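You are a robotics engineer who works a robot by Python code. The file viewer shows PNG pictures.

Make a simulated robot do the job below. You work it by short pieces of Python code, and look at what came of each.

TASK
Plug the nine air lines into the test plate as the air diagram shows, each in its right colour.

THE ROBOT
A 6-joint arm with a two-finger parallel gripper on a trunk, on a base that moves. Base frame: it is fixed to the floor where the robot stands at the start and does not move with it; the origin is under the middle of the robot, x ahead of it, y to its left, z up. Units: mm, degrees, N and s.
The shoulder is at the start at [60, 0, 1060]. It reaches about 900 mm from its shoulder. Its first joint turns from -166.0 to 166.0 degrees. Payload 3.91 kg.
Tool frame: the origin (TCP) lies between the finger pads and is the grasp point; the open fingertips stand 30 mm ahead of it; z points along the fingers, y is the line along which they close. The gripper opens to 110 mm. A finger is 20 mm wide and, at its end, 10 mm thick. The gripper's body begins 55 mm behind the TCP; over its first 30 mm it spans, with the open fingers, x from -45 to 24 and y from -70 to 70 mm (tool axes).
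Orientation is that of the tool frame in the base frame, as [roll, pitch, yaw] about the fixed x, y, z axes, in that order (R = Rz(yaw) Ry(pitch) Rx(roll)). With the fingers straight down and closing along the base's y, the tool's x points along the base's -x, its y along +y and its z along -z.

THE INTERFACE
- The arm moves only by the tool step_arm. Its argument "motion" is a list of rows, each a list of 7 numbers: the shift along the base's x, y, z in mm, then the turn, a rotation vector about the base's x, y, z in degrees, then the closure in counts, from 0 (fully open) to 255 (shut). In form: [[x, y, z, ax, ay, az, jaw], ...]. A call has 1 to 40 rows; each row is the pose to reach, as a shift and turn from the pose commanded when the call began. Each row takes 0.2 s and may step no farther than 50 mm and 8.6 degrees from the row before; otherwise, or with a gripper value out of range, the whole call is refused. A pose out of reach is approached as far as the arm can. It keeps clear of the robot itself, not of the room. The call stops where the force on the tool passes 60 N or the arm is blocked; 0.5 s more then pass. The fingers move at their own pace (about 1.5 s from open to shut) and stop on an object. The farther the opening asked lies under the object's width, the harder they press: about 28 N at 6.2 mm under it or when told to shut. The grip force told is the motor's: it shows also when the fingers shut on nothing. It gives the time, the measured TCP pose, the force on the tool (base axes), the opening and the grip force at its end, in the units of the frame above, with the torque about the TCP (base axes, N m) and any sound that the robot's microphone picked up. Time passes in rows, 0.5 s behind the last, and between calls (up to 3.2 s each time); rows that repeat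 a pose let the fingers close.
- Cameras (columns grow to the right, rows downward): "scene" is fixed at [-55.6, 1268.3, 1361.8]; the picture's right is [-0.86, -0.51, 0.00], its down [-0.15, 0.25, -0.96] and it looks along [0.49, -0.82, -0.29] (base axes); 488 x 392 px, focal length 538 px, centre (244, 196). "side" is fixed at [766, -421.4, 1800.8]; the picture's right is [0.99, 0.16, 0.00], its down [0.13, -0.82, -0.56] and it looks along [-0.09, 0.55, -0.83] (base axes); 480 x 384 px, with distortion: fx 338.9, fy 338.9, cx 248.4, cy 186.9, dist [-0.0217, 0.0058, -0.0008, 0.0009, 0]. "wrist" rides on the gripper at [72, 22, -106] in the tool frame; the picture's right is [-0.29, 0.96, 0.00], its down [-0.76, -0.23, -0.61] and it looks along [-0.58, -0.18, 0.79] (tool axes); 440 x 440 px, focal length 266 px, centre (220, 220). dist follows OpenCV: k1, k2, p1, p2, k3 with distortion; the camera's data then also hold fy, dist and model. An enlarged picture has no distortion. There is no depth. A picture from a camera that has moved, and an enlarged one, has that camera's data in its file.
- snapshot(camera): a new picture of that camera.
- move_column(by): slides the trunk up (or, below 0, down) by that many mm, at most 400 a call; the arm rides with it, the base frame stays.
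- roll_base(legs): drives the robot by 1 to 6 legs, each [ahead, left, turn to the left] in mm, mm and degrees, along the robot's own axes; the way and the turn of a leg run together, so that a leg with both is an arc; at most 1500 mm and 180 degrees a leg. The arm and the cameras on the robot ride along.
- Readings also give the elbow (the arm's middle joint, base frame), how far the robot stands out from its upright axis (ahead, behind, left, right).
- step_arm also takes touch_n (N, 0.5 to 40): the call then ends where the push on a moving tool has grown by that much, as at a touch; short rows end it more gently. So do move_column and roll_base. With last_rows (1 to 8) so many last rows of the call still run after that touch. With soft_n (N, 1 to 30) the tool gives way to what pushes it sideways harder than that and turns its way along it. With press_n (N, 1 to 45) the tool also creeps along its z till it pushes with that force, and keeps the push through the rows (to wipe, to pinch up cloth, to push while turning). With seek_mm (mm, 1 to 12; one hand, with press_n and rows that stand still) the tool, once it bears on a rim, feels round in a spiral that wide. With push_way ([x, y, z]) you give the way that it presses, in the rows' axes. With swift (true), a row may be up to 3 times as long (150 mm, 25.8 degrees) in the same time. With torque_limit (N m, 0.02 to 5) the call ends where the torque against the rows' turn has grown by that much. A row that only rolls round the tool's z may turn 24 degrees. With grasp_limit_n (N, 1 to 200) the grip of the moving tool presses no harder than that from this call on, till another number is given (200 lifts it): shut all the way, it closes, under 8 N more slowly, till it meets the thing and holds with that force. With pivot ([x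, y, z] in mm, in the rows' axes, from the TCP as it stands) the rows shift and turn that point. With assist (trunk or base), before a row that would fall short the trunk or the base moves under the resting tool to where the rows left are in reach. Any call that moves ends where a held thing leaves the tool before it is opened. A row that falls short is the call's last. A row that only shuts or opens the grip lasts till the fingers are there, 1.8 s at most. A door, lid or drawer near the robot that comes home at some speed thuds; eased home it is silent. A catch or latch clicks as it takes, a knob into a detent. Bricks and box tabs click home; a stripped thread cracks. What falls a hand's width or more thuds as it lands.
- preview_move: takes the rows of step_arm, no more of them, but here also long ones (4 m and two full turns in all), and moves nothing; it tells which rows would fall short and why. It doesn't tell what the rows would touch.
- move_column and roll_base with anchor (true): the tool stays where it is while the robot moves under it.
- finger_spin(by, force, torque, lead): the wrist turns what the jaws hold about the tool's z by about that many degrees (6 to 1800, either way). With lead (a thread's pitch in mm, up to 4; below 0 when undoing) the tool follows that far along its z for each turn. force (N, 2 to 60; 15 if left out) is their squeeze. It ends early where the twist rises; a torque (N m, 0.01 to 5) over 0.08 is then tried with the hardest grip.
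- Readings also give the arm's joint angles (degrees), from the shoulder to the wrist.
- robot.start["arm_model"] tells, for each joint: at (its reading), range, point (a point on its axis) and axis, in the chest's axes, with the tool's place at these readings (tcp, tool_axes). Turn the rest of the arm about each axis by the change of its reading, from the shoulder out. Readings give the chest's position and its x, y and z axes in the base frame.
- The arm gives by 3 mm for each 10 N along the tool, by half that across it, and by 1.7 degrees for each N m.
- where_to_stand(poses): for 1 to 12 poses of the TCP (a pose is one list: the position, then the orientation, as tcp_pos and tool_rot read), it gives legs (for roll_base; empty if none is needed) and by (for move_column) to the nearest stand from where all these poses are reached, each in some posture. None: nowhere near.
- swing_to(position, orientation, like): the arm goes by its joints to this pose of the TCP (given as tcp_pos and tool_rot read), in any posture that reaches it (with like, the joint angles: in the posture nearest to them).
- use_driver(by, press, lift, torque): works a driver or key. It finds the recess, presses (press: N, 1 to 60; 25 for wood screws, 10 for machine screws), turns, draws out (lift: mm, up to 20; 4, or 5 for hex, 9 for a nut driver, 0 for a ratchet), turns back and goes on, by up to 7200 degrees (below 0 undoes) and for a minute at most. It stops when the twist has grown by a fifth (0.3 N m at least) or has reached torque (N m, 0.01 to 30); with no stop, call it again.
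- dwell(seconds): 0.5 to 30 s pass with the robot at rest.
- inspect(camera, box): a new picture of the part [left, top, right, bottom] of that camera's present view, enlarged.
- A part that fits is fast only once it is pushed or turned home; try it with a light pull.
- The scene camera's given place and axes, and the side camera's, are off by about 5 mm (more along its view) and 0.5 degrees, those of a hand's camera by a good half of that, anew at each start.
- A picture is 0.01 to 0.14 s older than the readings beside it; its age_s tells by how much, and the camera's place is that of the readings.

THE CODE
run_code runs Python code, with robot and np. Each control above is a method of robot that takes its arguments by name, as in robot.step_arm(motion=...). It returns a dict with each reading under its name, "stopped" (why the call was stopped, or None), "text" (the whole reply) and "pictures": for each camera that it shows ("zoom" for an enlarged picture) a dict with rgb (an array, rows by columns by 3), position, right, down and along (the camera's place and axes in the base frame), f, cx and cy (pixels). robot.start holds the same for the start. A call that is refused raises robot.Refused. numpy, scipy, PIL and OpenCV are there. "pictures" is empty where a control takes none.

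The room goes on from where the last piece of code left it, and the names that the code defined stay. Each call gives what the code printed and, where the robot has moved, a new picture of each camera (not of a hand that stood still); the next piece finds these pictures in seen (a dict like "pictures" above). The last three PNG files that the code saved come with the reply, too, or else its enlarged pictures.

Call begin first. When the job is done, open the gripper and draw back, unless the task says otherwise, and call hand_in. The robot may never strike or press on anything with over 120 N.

Request:
begin()

```text
The code runs in /workdir/runs/start0.
time: 0.0
tcp_pos: [367.9, -129.6, 1157.3]
tool_rot: [-180.0, 0.0, 180.0]
contact_force: [-0.1, -0.3, 0.9]
ft_torque: [-0.03, 0.0, -0.04]
opening: 110.1
grasp_force: 0.1
joint angles: [23.1, 5.1, 0.0, 90.6, 0.0, 84.3, -23.1]
elbow: [63.7, -0.3, 1426.1]
trunk travel left (down, up): [-500.0, 90.0]
robot x, y, heading: [0.4, -1.0, 0.0]
stands out: [418.0, 296.0, 296.0, 296.0]
chest position: [-0.2, 0.8, 1060.4]
chest axes: [[1.0, 0.0, -0.0002], [0.0, 1.0, -0.0002], [0.0002, 0.0002, 1.0]]
at 0 s; pictures: scene, wrist, side
```

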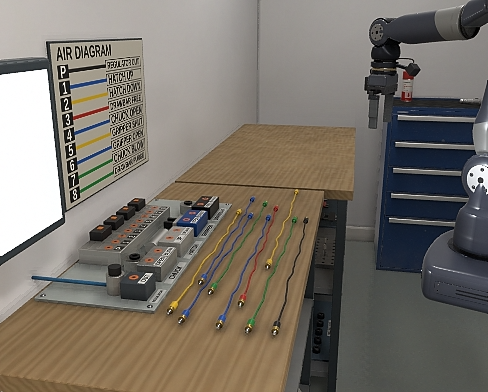

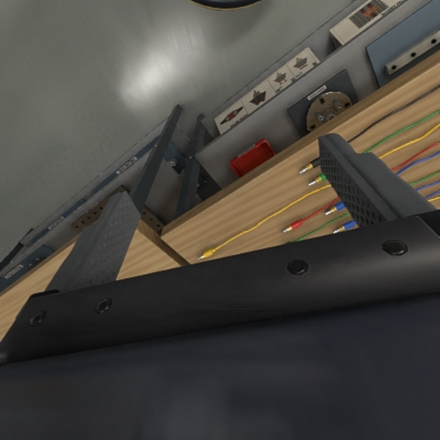

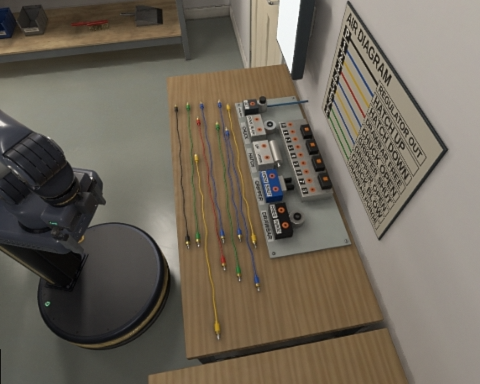

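```python
import numpy as np, cv2
from PIL import Image
print(robot.start.keys())
print(robot.start['arm_model'])
def save(p,name):
    Image.fromarray(np.asarray(p['rgb']).astype(np.uint8)).save(name)
r=robot.inspect(camera='scene',box=[40,30,160,215]); print(r['text']); save(r['pictures']['zoom'],'a.png'); print(r['pictures']['zoom']['rgb'].shape)
r=robot.inspect(camera='side',box=[230,85,355,265]); save(r['pictures']['zoom'],'b.png')
r=robot.inspect(camera='scene',box=[25,170,245,330]); save(r['pictures']['zoom'],'c.png')
print({k:v for k,v in r['pictures']['zoom'].items() if k!='rgb'})
```

```text
dict_keys(['stopped', 'text', 'time', 'tcp_pos', 'tool_rot', 'contact_force', 'ft_torque', 'opening', 'grasp_force', 'joint angles', 'elbow', 'trunk travel left (down, up)', 'robot x, y, heading', 'stands out', 'chest position', 'chest axes', 'pictures', 'arm_model'])
{'at': [23.05, 5.07, 0.0, 90.65, 0.0, 84.27, -23.06], 'range': [[-164.0, 164.0], [-84.0, 118.0], [0.0, 0.0], [2.0, 152.0], [-164.0, 164.0], [-115.0, 115.0], [-172.0, 172.0]], 'point': [[59.8, -0.2, -165.5], [59.8, -0.3, 0.2], [68.6, -4.1, 108.9], [61.8, -1.2, 365.4], [157.5, -42.0, 324.8], [366.7, -131.0, 302.1], [366.7, -131.0, 232.1]], 'axis': [[0.0002, 0.0002, -1.0], [0.3916, 0.9201, 0.0003], [0.0, 0.0, 0.0], [0.3916, 0.9201, 0.0003], [0.9156, -0.3896, -0.0996], [0.3916, 0.9201, 0.0002], [0.0002, 0.0002, -1.0]], 'slides': [False, False, False, False, False, False, False], 'tcp': [366.8, -131.0, 97.1], 'tool_axes': [[-1.0, -0.0002, -0.0002], [-0.0002, 1.0, 0.0002], [0.0002, 0.0002, -1.0]]}
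2.12 times; it has an f, cx and cy of its own
(392, 488, 3)
{'position': array([ -55.6, 1268.3, 1361.8]), 'right': array([-0.8584, -0.5129,  0.    ]), 'down': array([-0.1488,  0.249 , -0.957 ]), 'along': array([ 0.4909, -0.8215, -0.2901]), 'f': 1194.5, 'cx': 485.8, 'cy': 76.2, 'age_s': 0.124}
at 0 s; pictures: a.png, b.png, c.png
```

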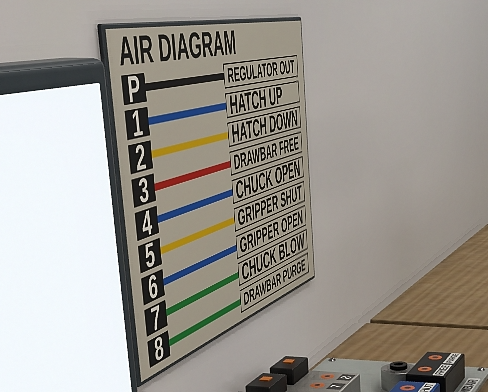

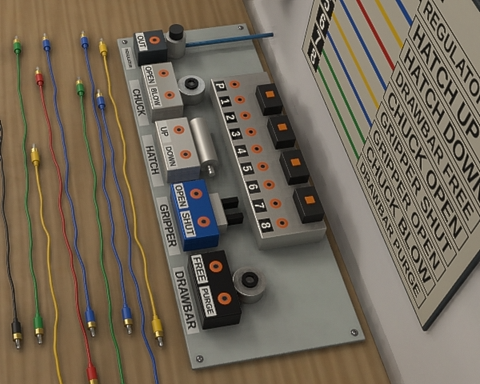

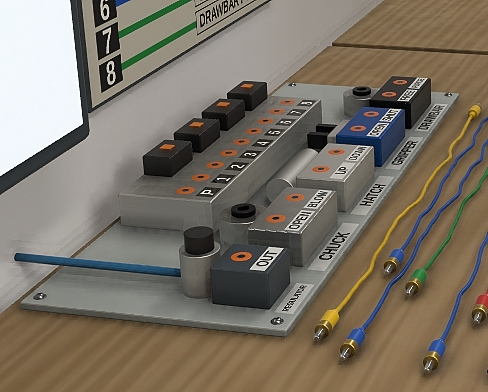

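```python
Z={}
def zoom(cam,box,name=None):
    r=robot.inspect(camera=cam,box=box); p=r['pictures']['zoom']
    if name: save(p,name+'.png'); Z[name]=p
    return p
zoom('side',[165,90,265,170],'a')
zoom('side',[170,220,320,345],'b')
zoom('scene',[155,255,295,345],'c')
for n in 'abc': print({k:v for k,v in Z[n].items() if k!='rgb'})
print({k:v for k,v in robot.start['pictures']['side'].items() if k!='rgb'})
print({k:v for k,v in robot.start['pictures']['wrist'].items() if k!='rgb'})
```

```text
{'position': array([ 766. , -421.4, 1800.8]), 'right': array([0.9869, 0.1615, 0.    ]), 'down': array([ 0.1342, -0.8203, -0.5559]), 'along': array([-0.0898,  0.5486, -0.8312]), 'f': 1621.9, 'cx': 400.5, 'cy': 464.9, 'age_s': 0.112}
{'position': array([ 766. , -421.4, 1800.8]), 'right': array([0.9869, 0.1615, 0.    ]), 'down': array([ 0.1342, -0.8203, -0.5559]), 'along': array([-0.0898,  0.5486, -0.8312]), 'f': 1031.8, 'cx': 250.7, 'cy': -100.8, 'age_s': 0.112}
{'position': array([ -55.6, 1268.3, 1361.8]), 'right': array([-0.8584, -0.5129,  0.    ]), 'down': array([-0.1488,  0.249 , -0.957 ]), 'along': array([ 0.4909, -0.8215, -0.2901]), 'f': 1877.1, 'cx': 310.2, 'cy': -166.5, 'age_s': 0.124}
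{'position': array([ 766. , -421.4, 1800.8]), 'right': array([0.9869, 0.1615, 0.    ]), 'down': array([ 0.1342, -0.8203, -0.5559]), 'along': array([-0.0898,  0.5486, -0.8312]), 'f': 338.9, 'cx': 248.4, 'cy': 186.9, 'fy': 338.9, 'dist': array([-0.0217,  0.0058, -0.0008,  0.0009,  0.    ]), 'model': 'radial', 'age_s': 0.112}
{'position': array([ 295.6, -109.2, 1263.2]), 'right': array([0.2896, 0.9571, 0.0014]), 'down': array([ 0.7599, -0.2309,  0.6076]), 'along': array([ 0.5819, -0.1749, -0.7943]), 'f': 265.6, 'cx': 220.0, 'cy': 220.0, 'age_s': 0.021}
at 0 s; pictures: a.png, b.png, c.png
```

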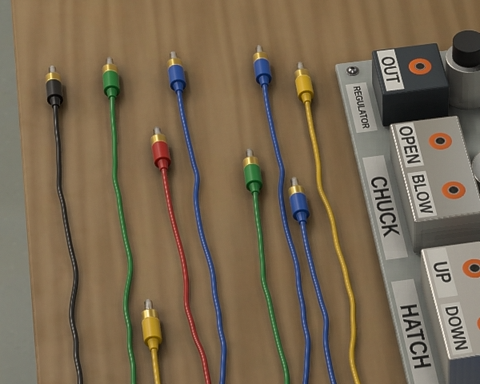

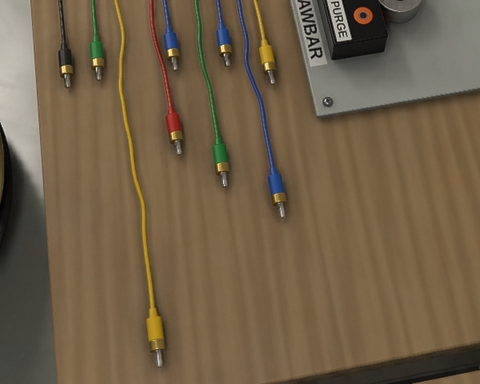

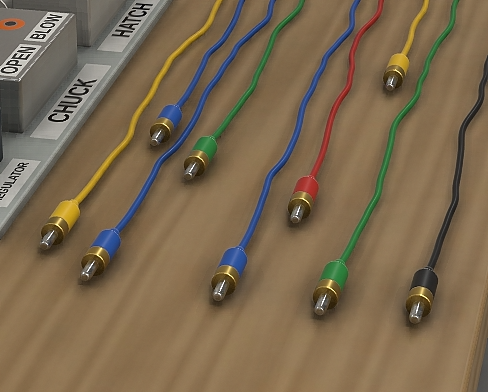

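```python
def ray(p,u,v):
    if 'dist' in p and p.get('dist') is not None:
        K=np.array([[p['f'],0,p['cx']],[0,p.get('fy',p['f']),p['cy']],[0,0,1]])
        x,y=cv2.undistortPoints(np.array([[[u,v]]],float),K,np.array(p['dist'],float))[0,0]
    else:
        x=(u-p['cx'])/p['f']; y=(v-p['cy'])/p['f']
    d=np.array(p['along'])+x*np.array(p['right'])+y*np.array(p['down'])
    return np.array(p['position'],float), d/np.linalg.norm(d)
def tri(obs):
    A=np.zeros((3,3));b=np.zeros(3);R=[]
    for p,u,v in obs:
        o,d=ray(p,u,v); M=np.eye(3)-np.outer(d,d); A+=M;b+=M@o;R.append((o,M))
    X=np.linalg.solve(A,b)
    return X,[round(float(np.linalg.norm(M@(X-o))),2) for o,M in R]
def onz(p,u,v,z):
    o,d=ray(p,u,v); return o+d*(z-o[2])/d[2]
def proj(p,X):
    d=np.array(X,float)-np.array(p['position']); z=d@np.array(p['along'])
    return np.array([p['cx']+p['f']*(d@np.array(p['right']))/z, p['cy']+p['f']*(d@np.array(p['down']))/z])
np.set_printoptions(precision=2,suppress=True,linewidth=160)
for n,a,c in [('black',(54,72+4),(421,300)),('green',(111,69),(328,289)),('blue',(174,63),(226,279)),('blue2',(260,56),(96,256)),('yel',(301,72),(57,228)),('red',(159,139),(301,200)),('g2',(251,162),(198,160)),('b3',(296,190),(164,126)),('y2',(150,312),(396,72))]:
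    print(n,tri([(Z['a'],*a),(Z['c'],*c)]))
s=zoom('side',[230,85,355,265]); c=zoom('scene',[25,170,245,330])
for n,a,b in [('OUT',(154,40),(243,257)),('COPEN',(163,73),(276,219)),('CBLOW',(170,95),(297,198)),('UP',(179,129),(319,168)),('DOWN',(186,154),(335,152)),('GOPEN',(196,194),(357,128)),('GSHUT',(203,222),(371,115)),('FREE',(216,266),(390,93)),('PURGE',(225,298),(401,82)),('P',(234,85),(185,190)),('8',(282,223),(289,104))]:
    print(n,tri([(s,*a),(c,*b)]))
for n,a,b in [('screw',(125,43),(278,321)),('screw',(241,28),(39,297)),('screw',(199,358),(446,109))]:
    print(n,tri([(s,*a),(c,*b)]))
```

```text
black (array([321.4 , 529.01, 867.79]), [0.38, 0.38])
green (array([365.94, 544.33, 868.22]), [0.56, 0.56])
blue (array([415.69, 561.1 , 867.27]), [1.09, 1.09])
blue2 (array([484.74, 579.03, 869.  ]), [0.95, 0.95])
yel (array([521.58, 565.65, 868.72]), [0.35, 0.35])
red (array([425.16, 471.97, 868.92]), [0.86, 0.86])
g2 (array([502.38, 459.76, 868.01]), [0.41, 0.41])
b3 (array([543.64, 435.05, 869.08]), [0.39, 0.39])
y2 (array([461.36, 296.84, 870.04]), [0.04, 0.04])
OUT (array([621.99, 551.32, 902.84]), [0.55, 0.55])
COPEN (array([650.5 , 472.79, 903.08]), [1.01, 1.01])
CBLOW (array([668.62, 422.21, 903.13]), [0.63, 0.63])
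UP (array([695.6, 350.3, 904.8]), [1.43, 1.43])
DOWN (array([713.24, 301.03, 903.7 ]), [0.96, 0.96])
GOPEN (array([738.96, 225.93, 904.07]), [1.39, 1.39])
GSHUT (array([755.23, 177.06, 903.01]), [0.96, 0.96])
FREE (array([781.55, 102.35, 906.22]), [0.17, 0.17])
PURGE (array([799.06,  53.72, 905.17]), [0.63, 0.63])
P (array([774.89, 464.83, 903.27]), [1.74, 1.74])
8 (array([870.12, 193.17, 902.69]), [0.9, 0.9])
screw (array([564.44, 574.3 , 866.48]), [0.9, 0.9])
screw (array([773.87, 649.99, 866.83]), [1.23, 1.23])
screw (array([775.16, -17.2 , 851.87]), [0.02, 0.02])
at 0 s; pictures: 008_zoom.png, 009_zoom.png
```

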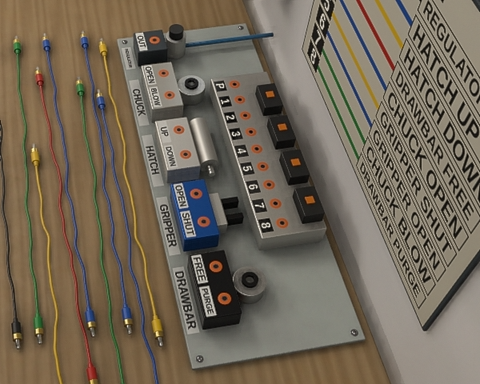

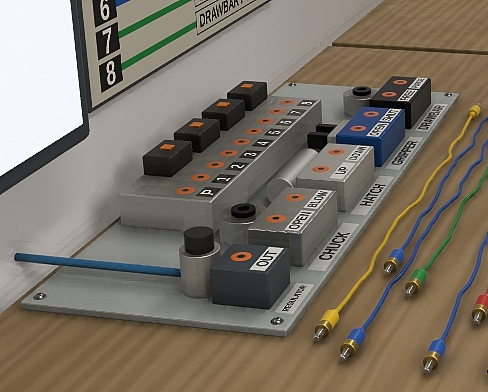

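```python
TH=np.radians(19.5)
FA=np.array([np.cos(TH),np.sin(TH),0]); FB=np.array([-np.sin(TH),np.cos(TH),0]); FZ=np.array([0,0,1.])
RB=np.stack([FA,FB,FZ],1)
def toB(p): return RB.T@np.array(p,float)
def frB(p): return RB@np.array(p,float)
for n,a in [('black',(54,74)),('green',(111,69)),('blue',(174,63)),('blue2',(260,56)),('yel',(301,72)),('red',(159,139)),('g2',(251,162)),('b3',(296,190)),('y2',(150,312))]:
    print('L',n,toB(onz(Z['a'],*a,868.5)))
for n,a in [('black',(66,68)),('green',(98,62)),('blue',(173,52)),('blue2',(225,48)),('yel',(269,64)),('red',(177,135)),('g2',(222,168)),('b3',(280,198)),('y2',(157,345))]:
    print('R',n,toB(onz(Z['b'],*a,868.5)))
sd=robot.start['pictures']['side']
for uv in [(168,77),(186,358),(385,322),(282,66),(149,375),(388,329)]: print('table',toB(onz(sd,*uv,861)))
zoom('scene',[345,10,445,140],'a')
zoom('scene',[130,120,488,392],'b')
zoom('side',[0,90,300,384],'c')
```

```text
L black [479.4  392.91 868.5 ]
L green [526.12 390.52 868.5 ]
L blue [578.09 388.43 868.5 ]
L blue2 [649.34 384.13 868.5 ]
L yel [680.16 359.17 868.5 ]
L red [557.47 303.18 868.5 ]
L g2 [626.6  265.06 868.5 ]
L b3 [657.34 229.03 868.5 ]
L y2 [533.94 127.1  868.5 ]
R black [ 478.47 -203.03  868.5 ]
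R green [ 509.95 -202.19  868.5 ]
R blue [ 583.99 -204.59  868.5 ]
R blue2 [ 635.33 -209.42  868.5 ]
R yel [ 675.04 -234.09  868.5 ]
R red [ 576.06 -290.2   868.5 ]
R g2 [ 612.65 -329.18  868.5 ]
R b3 [ 660.1  -366.17  868.5 ]
R y2 [ 533.93 -470.4   868.5 ]
table [454.22 583.01 861.  ]
table [ 447.07 -514.65  861.  ]
table [ 972.06 -522.01  861.  ]
table [951.05 568.23 861.  ]
table [ 354.58 -536.89  861.  ]
table [ 972.93 -540.01  861.  ]
at 0 s; pictures: a.png, b.png, c.png
```

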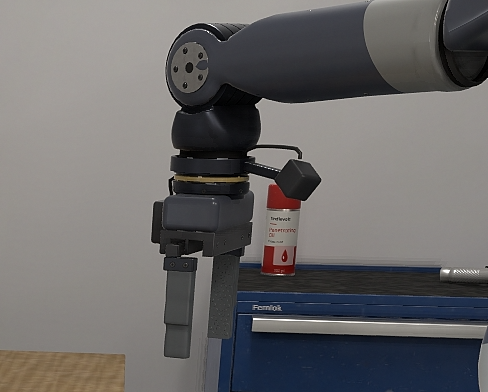

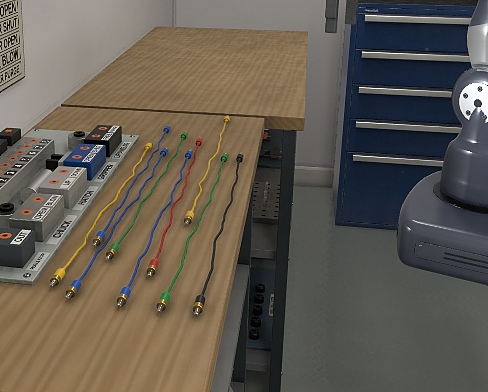

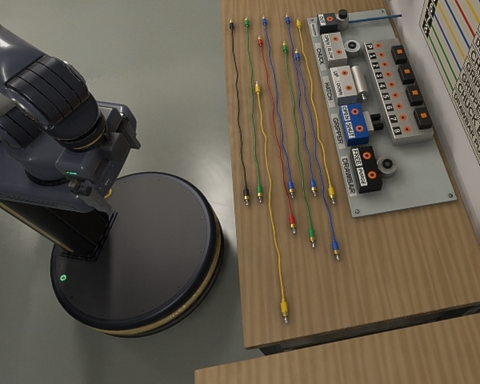

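```python
import time
from scipy.spatial.transform import Rotation as Rot, Slerp
r=robot.roll_base(legs=[[0,0,19.5],[95,30,0]])
print(r['text'])
```

```text
time: 2.5
tcp_pos: [467.6, 59.1, 1157.0]
tool_rot: [179.9, 0.0, -160.6]
contact_force: [0.2, -0.1, 0.3]
ft_torque: [0.03, -0.01, -0.03]
opening: 110.1
grasp_force: 0.1
joint angles: [23.0, 5.1, 0.0, 90.6, 0.0, 84.3, -23.1]
elbow: [135.6, 78.4, 1428.8]
trunk travel left (down, up): [-500.0, 90.0]
robot x, y, heading: [77.5, 57.4, 19.4]
stands out: [418.0, 296.0, 296.0, 296.0]
chest position: [79.5, 60.8, 1061.1]
chest axes: [[0.9431, 0.3324, -0.0003], [-0.3324, 0.9431, -0.0003], [0.0002, 0.0004, 1.0]]
at 3 s; pictures: scene, wrist, side
```

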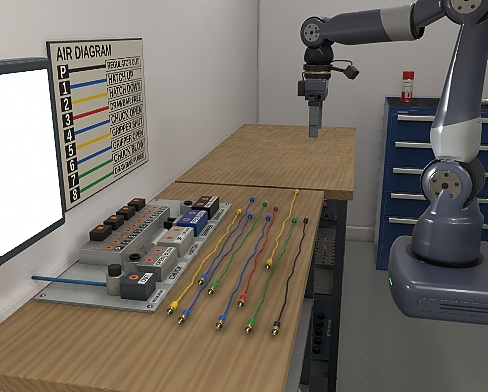

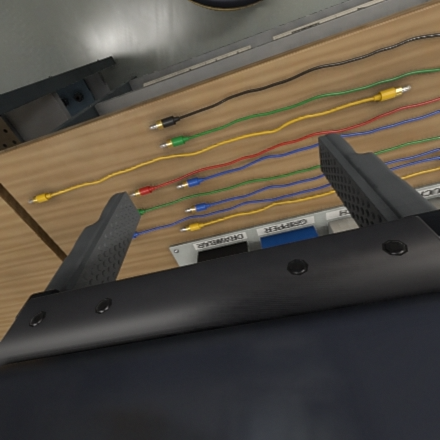

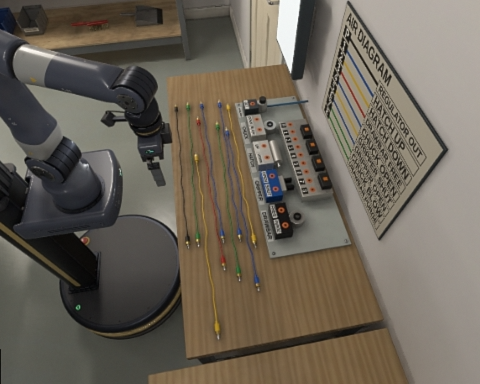

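```python
def rpy2R(r): return Rot.from_euler('xyz',r,degrees=True).as_matrix()
def meas(r): return toB(r['tcp_pos']), RB.T@rpy2R(r['tool_rot'])
class S: pass
st=S(); st.p,st.R=meas(r); st.jaw=0; st.last=r
st.R=np.array([[-1,0,0],[0,1,0],[0,0,-1.]]); st.R=Rot.from_euler('z',-0.1,degrees=True).as_matrix()@st.R
LOG=[]
def rows_for(wps,step=30,astep=7.0):
    rows=[];p0,R0,j0=st.p.copy(),st.R.copy(),st.jaw
    pc,Rc,jc=p0,R0,j0
    for w in wps:
        p,R,j=w[:3]
        p=pc if p is None else np.array(p,float); R=Rc if R is None else R; j=jc if j is None else j
        rv=Rot.from_matrix(R@Rc.T).as_rotvec()
        n=max(1,int(np.ceil(np.linalg.norm(p-pc)/step-1e-9)),int(np.ceil(np.degrees(np.linalg.norm(rv))/astep-1e-9)))
        for i in range(1,n+1):
            t=i/n; rows.append((pc+(p-pc)*t,Rot.from_rotvec(rv*t).as_matrix()@Rc,j))
        pc,Rc,jc=p,R,j
    return rows
def enc(rows):
    return [[*map(float,RB@(p-st.p)),*map(float,RB@Rot.from_matrix(R@st.R.T).as_rotvec(degrees=True)),float(j)] for p,R,j in rows]
def run_rows(rows,verbose=True,**kw):
    r=None
    while rows:
        ch,rows=rows[:40],rows[40:]
        r=robot.step_arm(motion=enc(ch),**kw); st.last=r
        pm,Rm=meas(r)
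        st.jaw=ch[-1][2]
        if r['stopped'] or 'press_n' in kw or 'soft_n' in kw:
            st.p,st.R=pm,Rm
            if r['stopped']: print('STOP:',r['stopped'])
            if r['stopped']: break
        else:
            st.p,st.R=ch[-1][0].copy(),ch[-1][1].copy()
    if verbose: show(r)
    return r
def show(r):
    pm,Rm=meas(r)
    print('t',r['time'],'p',pm,'err',pm-st.p,'rot',Rot.from_matrix(Rm@st.R.T).as_rotvec(degrees=True),'F',toB(r['contact_force']),'open',r['opening'],'g',r['grasp_force'],'q',r['joint angles'], {k:r[k] for k in r if 'sound' in k.lower() or 'heard' in k.lower()})
def go(p=None,R=None,j=None,step=30,astep=7.0,**kw): return run_rows(rows_for([(p,R,j)],step,astep),**kw)
def toolR(t,n,th):
    t=np.array(t,float);n=np.array(n,float);t/=np.linalg.norm(t);n=n-t*(t@n);n/=np.linalg.norm(n)
    c,s=np.cos(np.radians(th)),np.sin(np.radians(th))
    z=c*t+s*n;x=s*t-c*n
    return np.stack([x,np.cross(z,x),z],1)
def camB(p):
    q=dict(p)
    for k in ['position','right','down','along']: q[k]=toB(p[k])
    return q
def snap(cam='wrist',name=None):
    p=camB(robot.snapshot(camera=cam)['pictures'][cam])
    if name: save(p,name+'.png'); Z[name]=p
    return p
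def zoom(cam,box,name=None):
    r=robot.inspect(camera=cam,box=[float(x) for x in box]); p=camB(r['pictures']['zoom'])
    if name: save(p,name+'.png'); Z[name]=p
    return p
DN=[0,0,-1.]
r=go([760,60,1100],toolR(DN,[1,0,0],0))
print(r['text']); print(r['pictures'].keys())
```

```text
t 6.0 p [ 761.17   58.15 1101.3 ] err [ 1.17 -1.85  1.3 ] rot [ 0.1 -0.  -0.1] F [-0.25  0.19 -0.2 ] open 110.1 g 0.1 q [-2.6, 52.0, 0.0, 33.1, 0.0, 94.9, 2.6] {}
time: 6.0
tcp_pos: [698.1, 308.9, 1101.3]
tool_rot: [179.9, 0.0, -160.6]
contact_force: [-0.3, 0.1, -0.2]
ft_torque: [0.03, 0.04, 0.04]
opening: 110.1
grasp_force: 0.1
joint angles: [-2.6, 52.0, 0.0, 33.1, 0.0, 94.9, 2.6]
elbow: [383.1, 181.1, 1308.1]
joints allow a turn about the tool's z of: [170.0, -170.0]
trunk travel left (down, up): [-500.0, 90.0]
robot x, y, heading: [77.5, 57.4, 19.4]
stands out: [712.0, 296.0, 296.0, 296.0]
chest position: [80.0, 61.5, 1059.8]
chest axes: [[0.9431, 0.3325, -0.0011], [-0.3325, 0.9431, -0.0005], [0.0009, 0.0009, 1.0]]
dict_keys([])
at 6 s; pictures: scene, wrist, side
```

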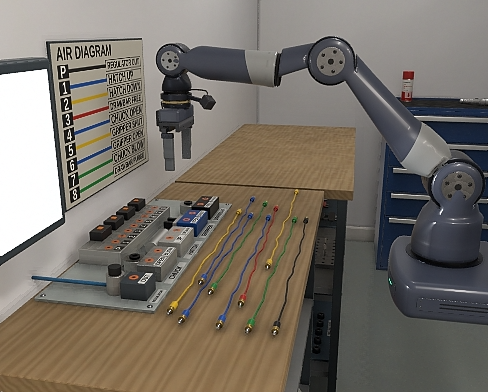

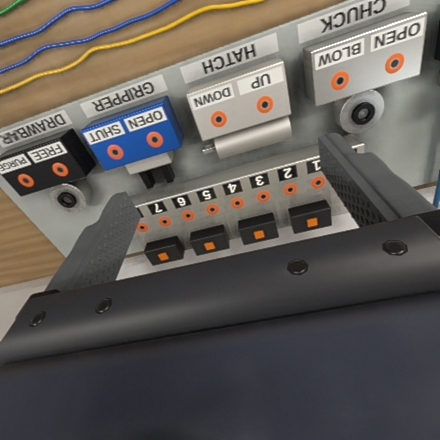

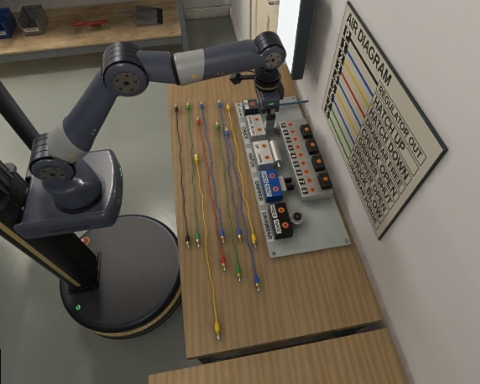

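```python
PORT={'OUT':(771,312),'COPEN':(771,228),'CBLOW':(771,175),'UP':(772,98),'DOWN':(772,46),'GOPEN':(772,-34),'GSHUT':(771,-85),'FREE':(771,-164),'PURGE':(771,-216)}
for i,n in enumerate('P12345678'): PORT[n]=(886,179.5-36*i)
PORT={k:np.array([*v,903.]) for k,v in PORT.items()}
def orange_blobs(rgb):
    hsv=cv2.cvtColor(np.asarray(rgb).astype(np.uint8),cv2.COLOR_RGB2HSV)
    m=((hsv[...,0]>=4)&(hsv[...,0]<=15)&(hsv[...,1]>130)&(hsv[...,2]>120)).astype(np.uint8)
    m=cv2.morphologyEx(m,cv2.MORPH_CLOSE,np.ones((3,3),np.uint8))
    cs,h=cv2.findContours(m,cv2.RETR_CCOMP,cv2.CHAIN_APPROX_NONE)
    out=[]
    for i,c in enumerate(cs):
        if h[0,i,3]>=0 or len(c)<25: continue
        x,y,w,hh=cv2.boundingRect(c)
        if x<2 or y<2 or x+w>m.shape[1]-2 or y+hh>m.shape[0]-2: continue
        e=cv2.fitEllipse(c); A=cv2.contourArea(c); Ae=np.pi*e[1][0]*e[1][1]/4
        hole=h[0,i,2]>=0
        out.append((e,A/Ae,hole))
    return out
t0=time.time()
w=snap('wrist')
for n,X in PORT.items(): print(n,proj(w,X))
p=zoom('wrist',[180,60,300,180],'a'); print(orange_blobs(p['rgb']))
p=zoom('wrist',[215,150,335,270],'b'); print(orange_blobs(p['rgb']))
print(time.time()-t0)
pm,Rm=meas(st.last)
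print(Rm.T@(w['position']-pm),Rm.T@w['right'],Rm.T@w['down'],Rm.T@w['along'],w['f'],p['f'],p['cx'],p['cy'])
```

```text
OUT [485.25  30.69]
COPEN [388.81  61.22]
CBLOW [333.45  78.75]
UP [259.77 103.09]
DOWN [213.87 117.59]
GOPEN [148.64 138.2 ]
GSHUT [109.66 149.61]
FREE [ 54.07 167.21]
PURGE [ 19.99 178.  ]
P [341.19 174.18]
1 [312.38 181.47]
2 [284.62 188.5 ]
3 [257.87 195.27]
4 [232.06 201.79]
5 [207.16 208.1 ]
6 [183.1  214.18]
7 [159.86 220.06]
8 [137.39 225.75]
[(((141.82778930664062, 216.6103057861328), (57.39208984375, 59.077613830566406), 177.72705078125), 0.9992634633333014, np.True_), (((310.97265625, 162.79403686523438), (57.76776123046875, 64.8430404663086), 31.784975051879883), 0.9994990711870871, np.True_)]
[(((161.41184997558594, 310.31964111328125), (27.35662841796875, 37.01980209350586), 80.56511688232422), 0.9221754846007144, np.False_), (((356.5545654296875, 265.4695739746094), (28.578834533691406, 39.84214782714844), 71.35406494140625), 0.9146947066671409, np.False_), (((81.8251953125, 193.9441680908203), (38.94673538208008, 47.214576721191406), 83.7593994140625), 0.9988005665998547, np.True_), (((176.96493530273438, 169.71597290039062), (40.061344146728516, 48.74541473388672), 74.11559295654297), 0.9988714435779211, np.True_), (((275.627197265625, 144.4492645263672), (40.59000015258789, 50.85514831542969), 67.7989273071289), 0.9992430929747971, np.True_), (((377.99566650390625, 118.36090087890625), (40.46966552734375, 53.35678482055664), 62.17483139038086), 0.9994488075952312, np.True_)]
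2.8577687740325928
[  71.98   20.97 -105.96] [-0.29  0.96  0.  ] [-0.76 -0.23 -0.61] [-0.58 -0.18  0.79] 265.6 974.0 18.3 256.7
at 6 s; pictures: a.png, b.png
```

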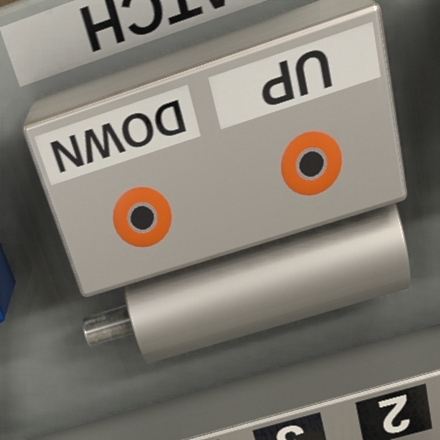

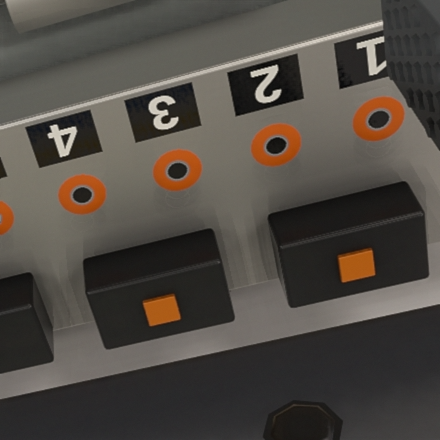

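```python
sd=camB(robot.start['pictures']['side']); sc=camB(robot.start['pictures']['scene'])
print('monitor',tri([(sd,296,79),(sc,64,222)]),'diagram',tri([(sd,380,238),(sc,151,160)]))
CAL=[]
def collect():
    r=st.last; w=snap('wrist'); obs={}
    for n,X in PORT.items():
        if (X-w['position'])@w['along']<40: continue
        u,v=proj(w,X)
        if not(10<u<430 and 10<v<330): continue
        hs=40
        x0=min(max(u-hs,0),440-2*hs); y0=min(max(v-hs,0),440-2*hs)
        p=zoom('wrist',[x0,y0,x0+2*hs,y0+2*hs])
        best=None
        for e,q,hole in orange_blobs(p['rgb']):
            if not hole or abs(q-1)>0.015: continue
            Xh=onz(p,*e[0],903); d=np.linalg.norm(Xh-X)
            if d<15 and (best is None or d<best[0]): best=(d,e)
        if best:
            e=best[1]; obs[n]=((e[0][0]-p['cx'])/p['f'],(e[0][1]-p['cy'])/p['f'],e[1][0]/p['f'],e[1][1]/p['f'])
    CAL.append(dict(cmd=(st.p.copy(),st.R.copy()),meas=meas(r),q=r['joint angles'],obs=obs,cam={k:w[k] for k in ['position','right','down','along']},chest=r['chest position']))
    print(len(obs),list(obs))
def nyaw(deg): return [np.cos(np.radians(deg)),np.sin(np.radians(deg)),0]
collect()
for p,yaw,th in [([780,200,1040],0,5),([800,250,1000],0,20),([850,130,1000],0,25),([770,60,990],0,35),([850,-40,1000],0,25),([770,-150,990],0,30),([790,-130,1050],0,0),([790,-60,1020],45,10),([800,100,1020],70,0),([800,150,1020],-60,0),([800,-20,1020],-45,15),([780,30,1060],0,-10)]:
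    go(p,toolR(DN,nyaw(yaw),th)); collect()
```

```text
monitor (array([ 922.98,  296.83, 1004.55]), [3.9, 3.9]) diagram (array([ 984.86, -339.19,  984.03]), [5.92, 5.92])
16 ['COPEN', 'CBLOW', 'UP', 'DOWN', 'GOPEN', 'GSHUT', 'FREE', 'PURGE', '1', '2', '3', '4', '5', '6', '7', '8']
t 7.8 p [ 781.33  199.85 1039.8 ] err [ 1.33 -0.15 -0.2 ] rot [ 0.  -0.  -0.1] F [ 0.53 -0.29  0.5 ] open 110.1 g 0.0 q [-15.6, 58.4, 0.0, 31.8, -1.3, 84.9, 15.7] {}
11 ['OUT', 'COPEN', 'CBLOW', 'UP', 'DOWN', 'P', '1', '2', '3', '7', '8']
t 9.5 p [800.77 250.25 999.4 ] err [ 0.77  0.25 -0.6 ] rot [ 0.09 -0.1   0.03] F [ 0.32 -0.01 -0.6 ] open 110.1 g 0.0 q [-20.8, 57.2, 0.0, 43.1, -7.8, 60.9, 23.2] {}
7 ['COPEN', 'CBLOW', 'P', '1', '3', '4', '5']
t 11.7 p [ 850.19  130.38 1000.  ] err [0.19 0.38 0.  ] rot [0.09 0.2  0.24] F [-0.75  0.27 -0.1 ] open 110.1 g 0.0 q [-9.3, 57.8, 0.0, 42.9, -4.5, 54.6, 10.8] {}
7 ['P', '1', '2', '3', '4', '5', '6']
t 13.0 p [770.91  59.9  990.7 ] err [ 0.91 -0.1   0.7 ] rot [0.08 0.3  0.16] F [0.01 0.63 0.  ] open 110.1 g 0.0 q [-3.2, 42.0, 0.0, 77.4, -3.8, 25.8, 6.0] {}
10 ['UP', 'DOWN', 'GOPEN', 'P', '2', '3', '4', '5', '6', '8']
t 14.5 p [ 850.74  -39.13 1001.3 ] err [0.74 0.87 1.3 ] rot [-0.09  0.4  -0.04] F [0.35 0.09 0.1 ] open 110.1 g 0.1 q [6.6, 57.1, 0.0, 44.2, 3.4, 54.2, -8.1] {}
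6 ['3', '4', '5', '6', '7', '8']
t 16.0 p [ 770.85 -150.87  991.6 ] err [ 0.85 -0.87  1.6 ] rot [0.17 0.3  0.2 ] F [ 0.06 -0.44  0.6 ] open 110.1 g 0.0 q [19.4, 47.3, 0.0, 65.6, 15.1, 39.8, -28.9] {}
6 ['GOPEN', 'GSHUT', 'FREE', 'PURGE', '5', '8']
t 17.4 p [ 791.53 -130.82 1049.8 ] err [ 1.53 -0.82 -0.2 ] rot [-0.1  0.1  0. ] F [-0.04 -0.41 -0.3 ] open 110.1 g 0.1 q [14.1, 65.2, 0.0, 17.0, 0.0, 97.9, -14.2] {}
7 ['GOPEN', 'GSHUT', 'FREE', 'PURGE', '4', '7', '8']
t 19.2 p [ 791.4   -59.91 1019.6 ] err [ 1.4   0.09 -0.4 ] rot [-0.    0.14  0.32] F [0.87 0.65 0.2 ] open 110.1 g 0.0 q [10.7, 57.0, 0.0, 38.1, 8.4, 79.4, -57.1] {}
8 ['GOPEN', 'GSHUT', '3', '4', '5', '6', '7', '8']
t 20.9 p [ 799.96  101.49 1020.7 ] err [-0.04  1.49  0.7 ] rot [0.  0.  0.1] F [-1.02 -0.17  0.1 ] open 110.1 g 0.1 q [-6.2, 63.4, 0.0, 25.4, 0.0, 91.1, -63.9] {}
10 ['COPEN', 'CBLOW', 'UP', 'DOWN', 'P', '1', '2', '3', '4', '5']
t 25.1 p [ 801.77  151.24 1020.8 ] err [1.77 1.24 0.8 ] rot [-0.22 -0.01 -0.1 ] F [-0.63  0.33  0.4 ] open 110.1 g 0.2 q [-10.6, 65.6, 0.0, 21.2, -0.2, 93.2, 70.6] {}
7 ['CBLOW', 'UP', 'DOWN', 'P', '2', '3', '4']
t 26.8 p [ 799.27  -20.9  1019.2 ] err [-0.73 -0.9  -0.8 ] rot [0.21 0.07 0.13] F [-0.5   0.39 -0.7 ] open 110.1 g 0.0 q [1.3, 54.4, 0.0, 43.7, -10.8, 71.2, 46.1] {}
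8 ['GOPEN', 'GSHUT', '3', '4', '5', '6', '7', '8']
t 28.7 p [ 780.72   29.16 1059.9 ] err [ 0.72 -0.84 -0.1 ] rot [-0.1  -0.2   0.22] F [-0.03 -0.09  1.1 ] open 110.1 g 0.1 q [0.0, 67.0, 0.0, 12.2, -0.1, 110.5, -0.4] {}
14 ['CBLOW', 'UP', 'DOWN', 'GOPEN', 'GSHUT', 'FREE', 'PURGE', '2', '3', '4', '5', '6', '7', '8']
at 29 s; pictures: scene, wrist, side, 191_zoom.png, 192_zoom.png, 193_zoom.png
```

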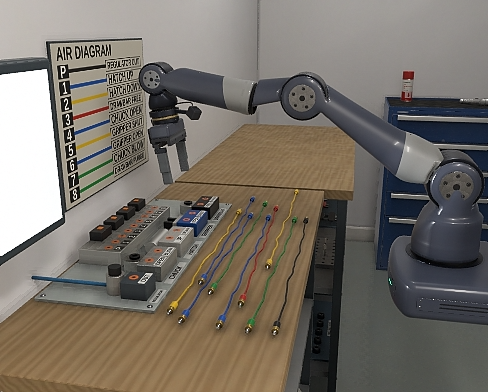

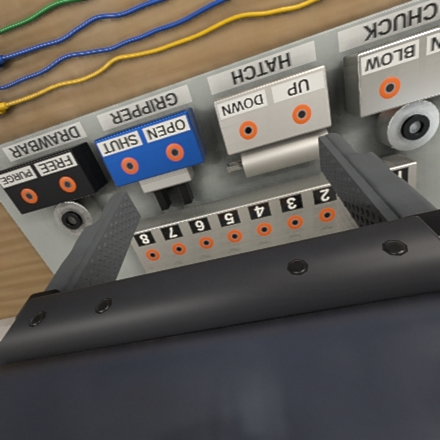

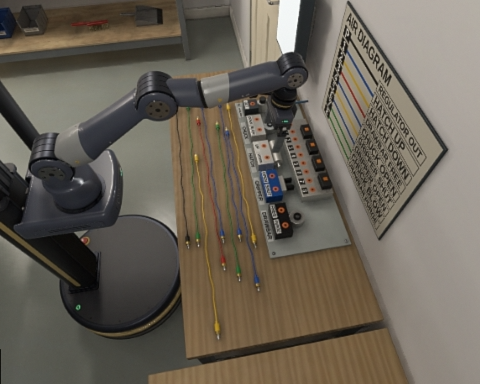

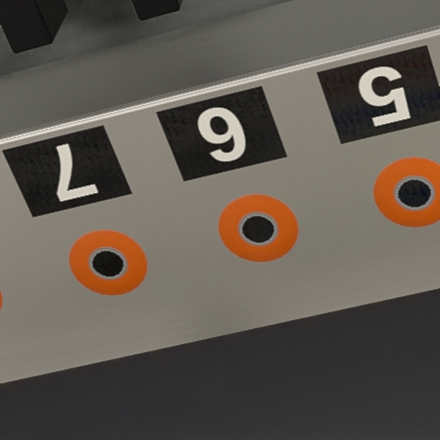

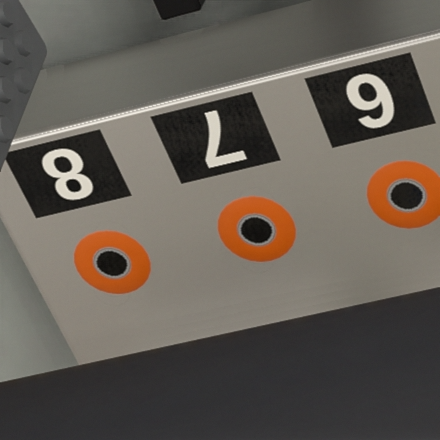

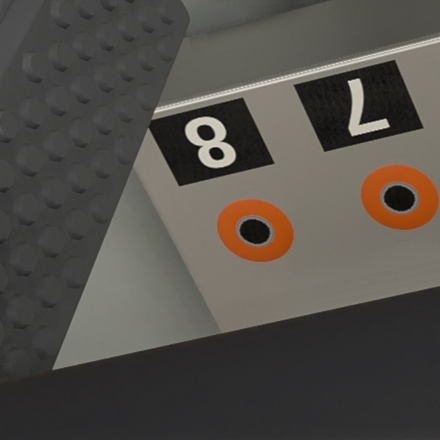

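```python
from scipy.optimize import least_squares
names=list(PORT)
Cs=[c['meas'][1].T@np.stack([c['cam']['right'],c['cam']['down'],c['cam']['along']],1) for c in CAL]
ts=[c['meas'][1].T@(c['cam']['position']-c['meas'][0]) for c in CAL]
print(np.array(ts))
C0=Rot.from_matrix(Cs).mean().as_matrix(); t0=np.mean(ts,0); print(C0,t0)
def fit(key,sp,sr):
    def res(x,parts=False):
        C=Rot.from_rotvec(x[:3]).as_matrix()@C0; t=t0+x[3:6]; P=x[6:60].reshape(18,3); E=x[60:].reshape(-1,6)
        out=[]
        for c,e in zip(CAL,E):
            p,R=c[key]; p=p+e[:3]; R=Rot.from_rotvec(e[3:]).as_matrix()@R
            o=p+R@t; M=R@C
            for n,ob in c['obs'].items():
                d=M.T@(P[names.index(n)]-o); out+= [(d[0]/d[2]-ob[0])/0.0006,(d[1]/d[2]-ob[1])/0.0006]
        pr=list((E[:,:3]/sp).ravel())+list((E[:,3:]/np.radians(sr)).ravel())+list(x[3:6]/4)+list(x[:3]/np.radians(0.5))+list((P[:,2]-P[:,2].mean())/0.3)
        if parts: return np.array(out),E,C,t,P
        return np.array(out+pr)
    x0=np.concatenate([np.zeros(6),np.array([PORT[n] for n in names]).ravel(),np.zeros(6*len(CAL))])
    s=least_squares(res,x0,x_scale='jac',loss='soft_l1')
    o,E,C,t,P=res(s.x,True)
    print(key,'cost',s.cost,'rms',np.sqrt((o**2).mean()),'mount',np.degrees(s.x[:3]),t,'Erms',E[:,:3].std(0),np.degrees(E[:,3:].std(0)))
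    return C,t,P,E
Cm,tm,Pm,Em=fit('meas',0.7,0.1)
Cc,tc,Pc,Ec=fit('cmd',0.7,0.1)
for n,a,b in zip(names,Pm,Pc): print(n,a,b)
print(np.c_[Ec[:,:3],np.degrees(Ec[:,3:])])
```

```text
[[  71.98   20.97 -105.96]
 [  72.86   21.97 -107.56]
 [  71.81   20.3  -105.89]
 [  71.32   21.02 -107.39]
 [  71.17   20.96 -107.02]
 [  72.67   20.58 -105.24]
 [  71.2    21.96 -106.39]
 [  73.17   22.9  -107.51]
 [  72.24   22.01 -107.28]
 [  72.55   21.39 -105.6 ]
 [  72.01   20.49 -106.79]
 [  70.67   22.71 -107.17]
 [  72.97   22.38 -107.99]]
[[-0.29 -0.76 -0.58]
 [ 0.96 -0.23 -0.18]
 [ 0.   -0.61  0.79]] [  72.05   21.51 -106.75]
meas cost 18.54365936415932 rms 0.20769260284496155 mount [-0.15  0.14  0.04] [  72.07   21.17 -104.96] Erms [0.61 0.5  0.6 ] [0.04 0.04 0.05]
cmd cost 21.939022921245204 rms 0.24238064800531148 mount [-0.21  0.2   0.05] [  71.07   20.72 -105.53] Erms [0.38 0.76 0.45] [0.04 0.08 0.08]
OUT [773.45 318.43 902.31] [773.54 317.63 903.2 ]
COPEN [773.78 234.17 902.37] [773.77 233.48 903.27]
CBLOW [774.03 182.04 902.28] [773.89 181.42 903.32]
UP [774.34 103.85 902.29] [774.12 103.46 903.15]
DOWN [774.56  51.73 902.3 ] [774.28  51.48 903.1 ]
GOPEN [774.9  -26.38 902.31] [774.52 -26.4  903.07]
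GSHUT [775.15 -78.44 902.24] [774.64 -78.31 903.11]
FREE [ 775.41 -156.47  902.29] [ 774.77 -156.05  903.2 ]
PURGE [ 775.62 -208.4   902.31] [ 774.9  -207.8   903.24]
P [888.24 187.48 902.37] [887.98 186.71 903.22]
1 [888.48 151.47 902.23] [888.09 150.8  903.12]
2 [888.52 115.33 902.33] [888.07 114.74 903.24]
3 [888.64  79.26 902.35] [888.12  78.77 903.24]
4 [888.73  43.2  902.36] [888.16  42.81 903.25]
5 [888.84   7.17 902.39] [888.22   6.85 903.27]
6 [888.99 -28.86 902.35] [888.27 -29.08 903.27]
7 [889.22 -64.92 902.31] [888.46 -65.03 903.2 ]
8 [ 889.38 -100.93  902.28] [ 888.55 -100.92  903.2 ]
[[ 0.16 -2.33  0.26 -0.04 -0.02 -0.11]
 [ 0.08  0.24 -0.17 -0.01 -0.01 -0.16]
 [ 0.46 -0.12 -0.94  0.04  0.01  0.07]
 [ 0.1   0.8  -0.05  0.01 -0.    0.06]
 [-0.02 -0.78  0.37  0.03  0.05  0.04]
 [-0.75  0.16 -0.26  0.04  0.02 -0.02]
 [ 0.26  0.11  0.35  0.01  0.14  0.05]
 [-0.72  0.32 -0.5  -0.02  0.02 -0.  ]
 [-0.38 -0.08  0.11  0.   -0.02  0.09]
 [ 0.17  0.55 -0.17 -0.   -0.02 -0.01]
 [ 0.52  0.21  0.99 -0.08 -0.03 -0.13]
 [-0.2  -0.1  -0.2   0.02  0.05  0.02]
 [ 0.02 -0.6   0.22 -0.07 -0.24  0.09]]
at 29 s; pictures: none, as the robot has not moved
```

```python
CM,TM=Cm,tm
PORT={n:np.array([*Pm[i][:2],902.3]) for i,n in enumerate(names)}
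def zoom_at(cam,X,size_mm,name=None):
    c=camB(robot.start['pictures'][cam]); uv=proj(c,X); d=(np.array(X)-c['position'])@c['along']
    h=size_mm/2*c['f']/d; H,W=c['rgb'].shape[:2]; w=h*W/H
    x0=min(max(uv[0]-w,0),W-2*w); y0=min(max(uv[1]-h,0),H-2*h)
    return zoom(cam,[x0,y0,x0+2*w,y0+2*h],name)
print(sc['position'],sd['position'])
P0=np.array([640,150,1200.])
v=sc['position']-P0; yaw=np.degrees(np.arctan2(v[1],v[0]))
print(yaw)
go([640,100,1100],toolR(DN,nyaw(0),0),195)
go(P0,toolR(DN,nyaw(yaw-90),0),195)
zoom_at('scene',P0+[0,0,100],300,'a'); pa=(st.p.copy(),st.R.copy())
go(P0,toolR(DN,nyaw(yaw),0),195)
zoom_at('scene',P0+[0,0,100],300,'b'); pb=(st.p.copy(),st.R.copy())
for n,(p,R) in [('a',pa),('b',pb)]:
    im=np.array(Z[n]['rgb']).astype(np.uint8); im=cv2.resize(im,None,fx=2,fy=2,interpolation=cv2.INTER_CUBIC)
    ax=0 if n=='a' else 1
    for s in range(-80,101,20):
        for z in range(-220,41,20):
            q=np.zeros(3);q[ax]=s;q[2]=z
            uv=proj(Z[n],p+R@q)*2
            cv2.circle(im,tuple(int(round(x)) for x in uv),2 if (s and z) else 3,(255,0,0) if (s and z) else (0,255,0),-1)
    Image.fromarray(im).save(n+'.png')
```

```text
[ 370.96 1214.11 1361.8 ] [ 581.4  -652.93 1800.8 ]
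104.18896435248705
t 30.4 p [ 641.4   100.99 1100.6 ] err [1.4  0.99 0.6 ] rot [-0.1  0.1 -0.2] F [-0.56  0.52 -0.1 ] open 26.3 g 0.1 q [-8.3, 31.3, 0.0, 67.4, 0.0, 81.2, 8.3] {}
t 32.2 p [ 642.11  149.11 1199.8 ] err [ 2.11 -0.89 -0.2 ] rot [ 0.    0.   -0.19] F [0.22 0.03 0.2 ] open 26.3 g 0.1 q [-13.7, 31.2, 0.0, 50.5, 0.0, 98.2, -0.4] {}
t 35.2 p [ 641.97  150.54 1198.5 ] err [ 1.97  0.54 -1.5 ] rot [-0.02  0.1   0.21] F [-0.34  0.23 -0.7 ] open 26.3 g 0.1 q [-13.8, 31.2, 0.0, 50.6, 0.1, 98.2, -90.7] {}
at 35 s; pictures: scene, wrist, side, a.png, b.png
```

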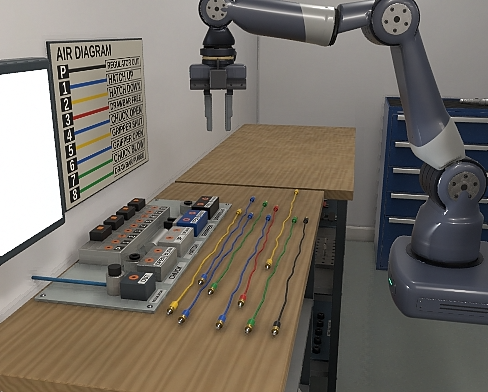

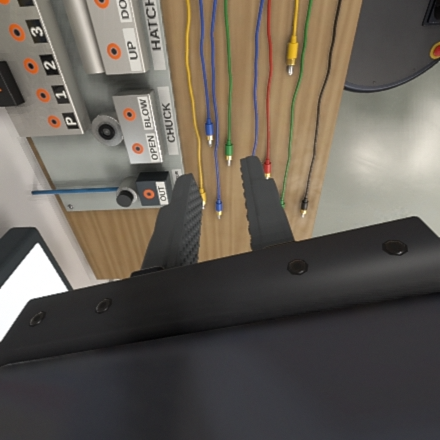

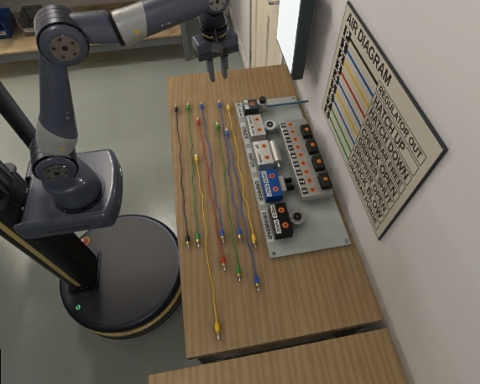

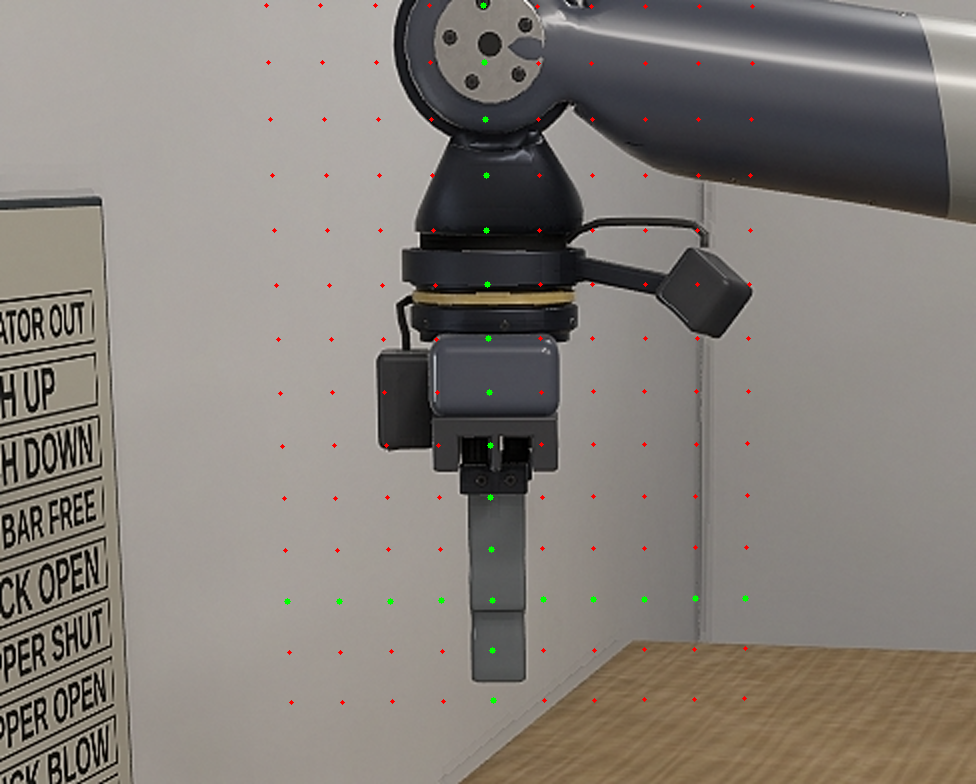

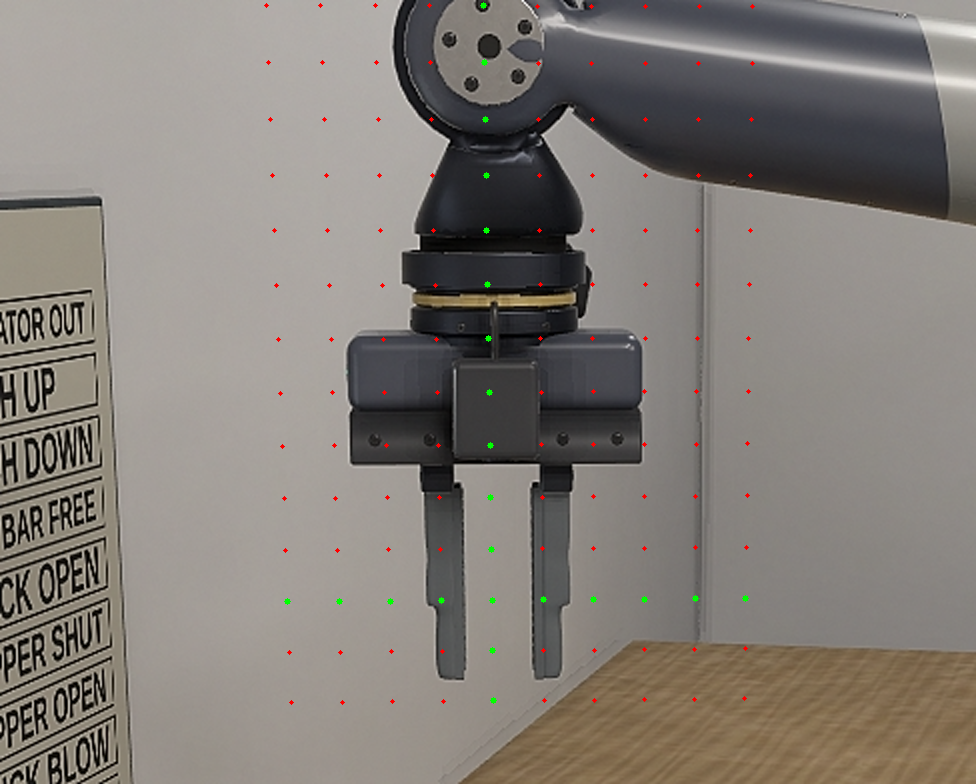

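```python
THG=35
def tcp_for(G,R,g): return np.array(G,float)-R@np.array(g,float)
Rp=toolR([0,1,0],DN,THG)
go([632,200,1080],toolR(DN,nyaw(90),25),195)
go(tcp_for([629,262,868+70],Rp,[0,0,30]),Rp,195)
def wcam(r=None,cmdw=0.5):
    # calibrated wrist camera from mean of measured and commanded pose
    r=r or st.last; pm,Rm=meas(r)
    return pm,Rm
def wzoom(X,size_mm,name=None,pose=None):
    p,R=pose or meas(st.last)
    M=R@CM; c=dict(position=p+R@TM,right=M[:,0],down=M[:,1],along=M[:,2],f=265.6,cx=220,cy=220)
    uv=proj(c,X); d=(np.array(X)-c['position'])@c['along']; h=min(size_mm/2*c['f']/d,220)
    x0=min(max(uv[0]-h,0),440-2*h); y0=min(max(uv[1]-h,0),440-2*h)
    z=zoom('wrist',[x0,y0,x0+2*h,y0+2*h])
    for k in ['position','right','down','along']: z[k]=c[k]
    if name: save(z,name+'.png'); Z[name]=z
    return z
wzoom([629,268,868],70,'a')
A1=Z['a']
go(tcp_for([629,262+60,868+70],Rp,[0,0,30]),Rp,195)
wzoom([629,268,868],70,'b')
go(tcp_for([629,262-50,868+50],Rp,[0,0,30]),Rp,195)
wzoom([629,268,868],70,'c')
```

```text
t 36.7 p [ 634.41  199.89 1078.4 ] err [ 2.41 -0.11 -1.6 ] rot [ 0.    0.09 -0.16] F [0.48 0.15 0.9 ] open 26.3 g 0.0 q [-9.8, 32.4, 0.0, 73.0, 26.0, 71.9, -87.7] {}
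t 42.3 p [628.85 237.19 953.6 ] err [-0.15 -0.23 -1.61] rot [ 0.3 -0.  -0.1] F [ 0.05 -0.76  0.1 ] open 26.3 g 0.1 q [-4.6, 48.2, 0.0, 85.2, 65.8, 63.8, 53.6] {}
t 43.2 p [629.4  295.98 955.4 ] err [ 0.4  -1.45  0.19] rot [ 0.1  -0.06 -0.08] F [ 0.22 -0.29  0.4 ] open 26.3 g 0.1 q [-11.7, 48.8, 0.0, 83.4, 68.7, 59.5, 57.2] {}
t 45.1 p [631.42 188.44 934.1 ] err [ 2.42  1.01 -1.11] rot [ 0.2  -0.06  0.02] F [ 0.19 -0.07 -0.6 ] open 26.3 g 0.0 q [1.3, 50.7, 0.0, 85.0, 63.3, 66.6, 49.4] {}
at 45 s; pictures: scene, wrist, side, a.png, b.png, c.png
```

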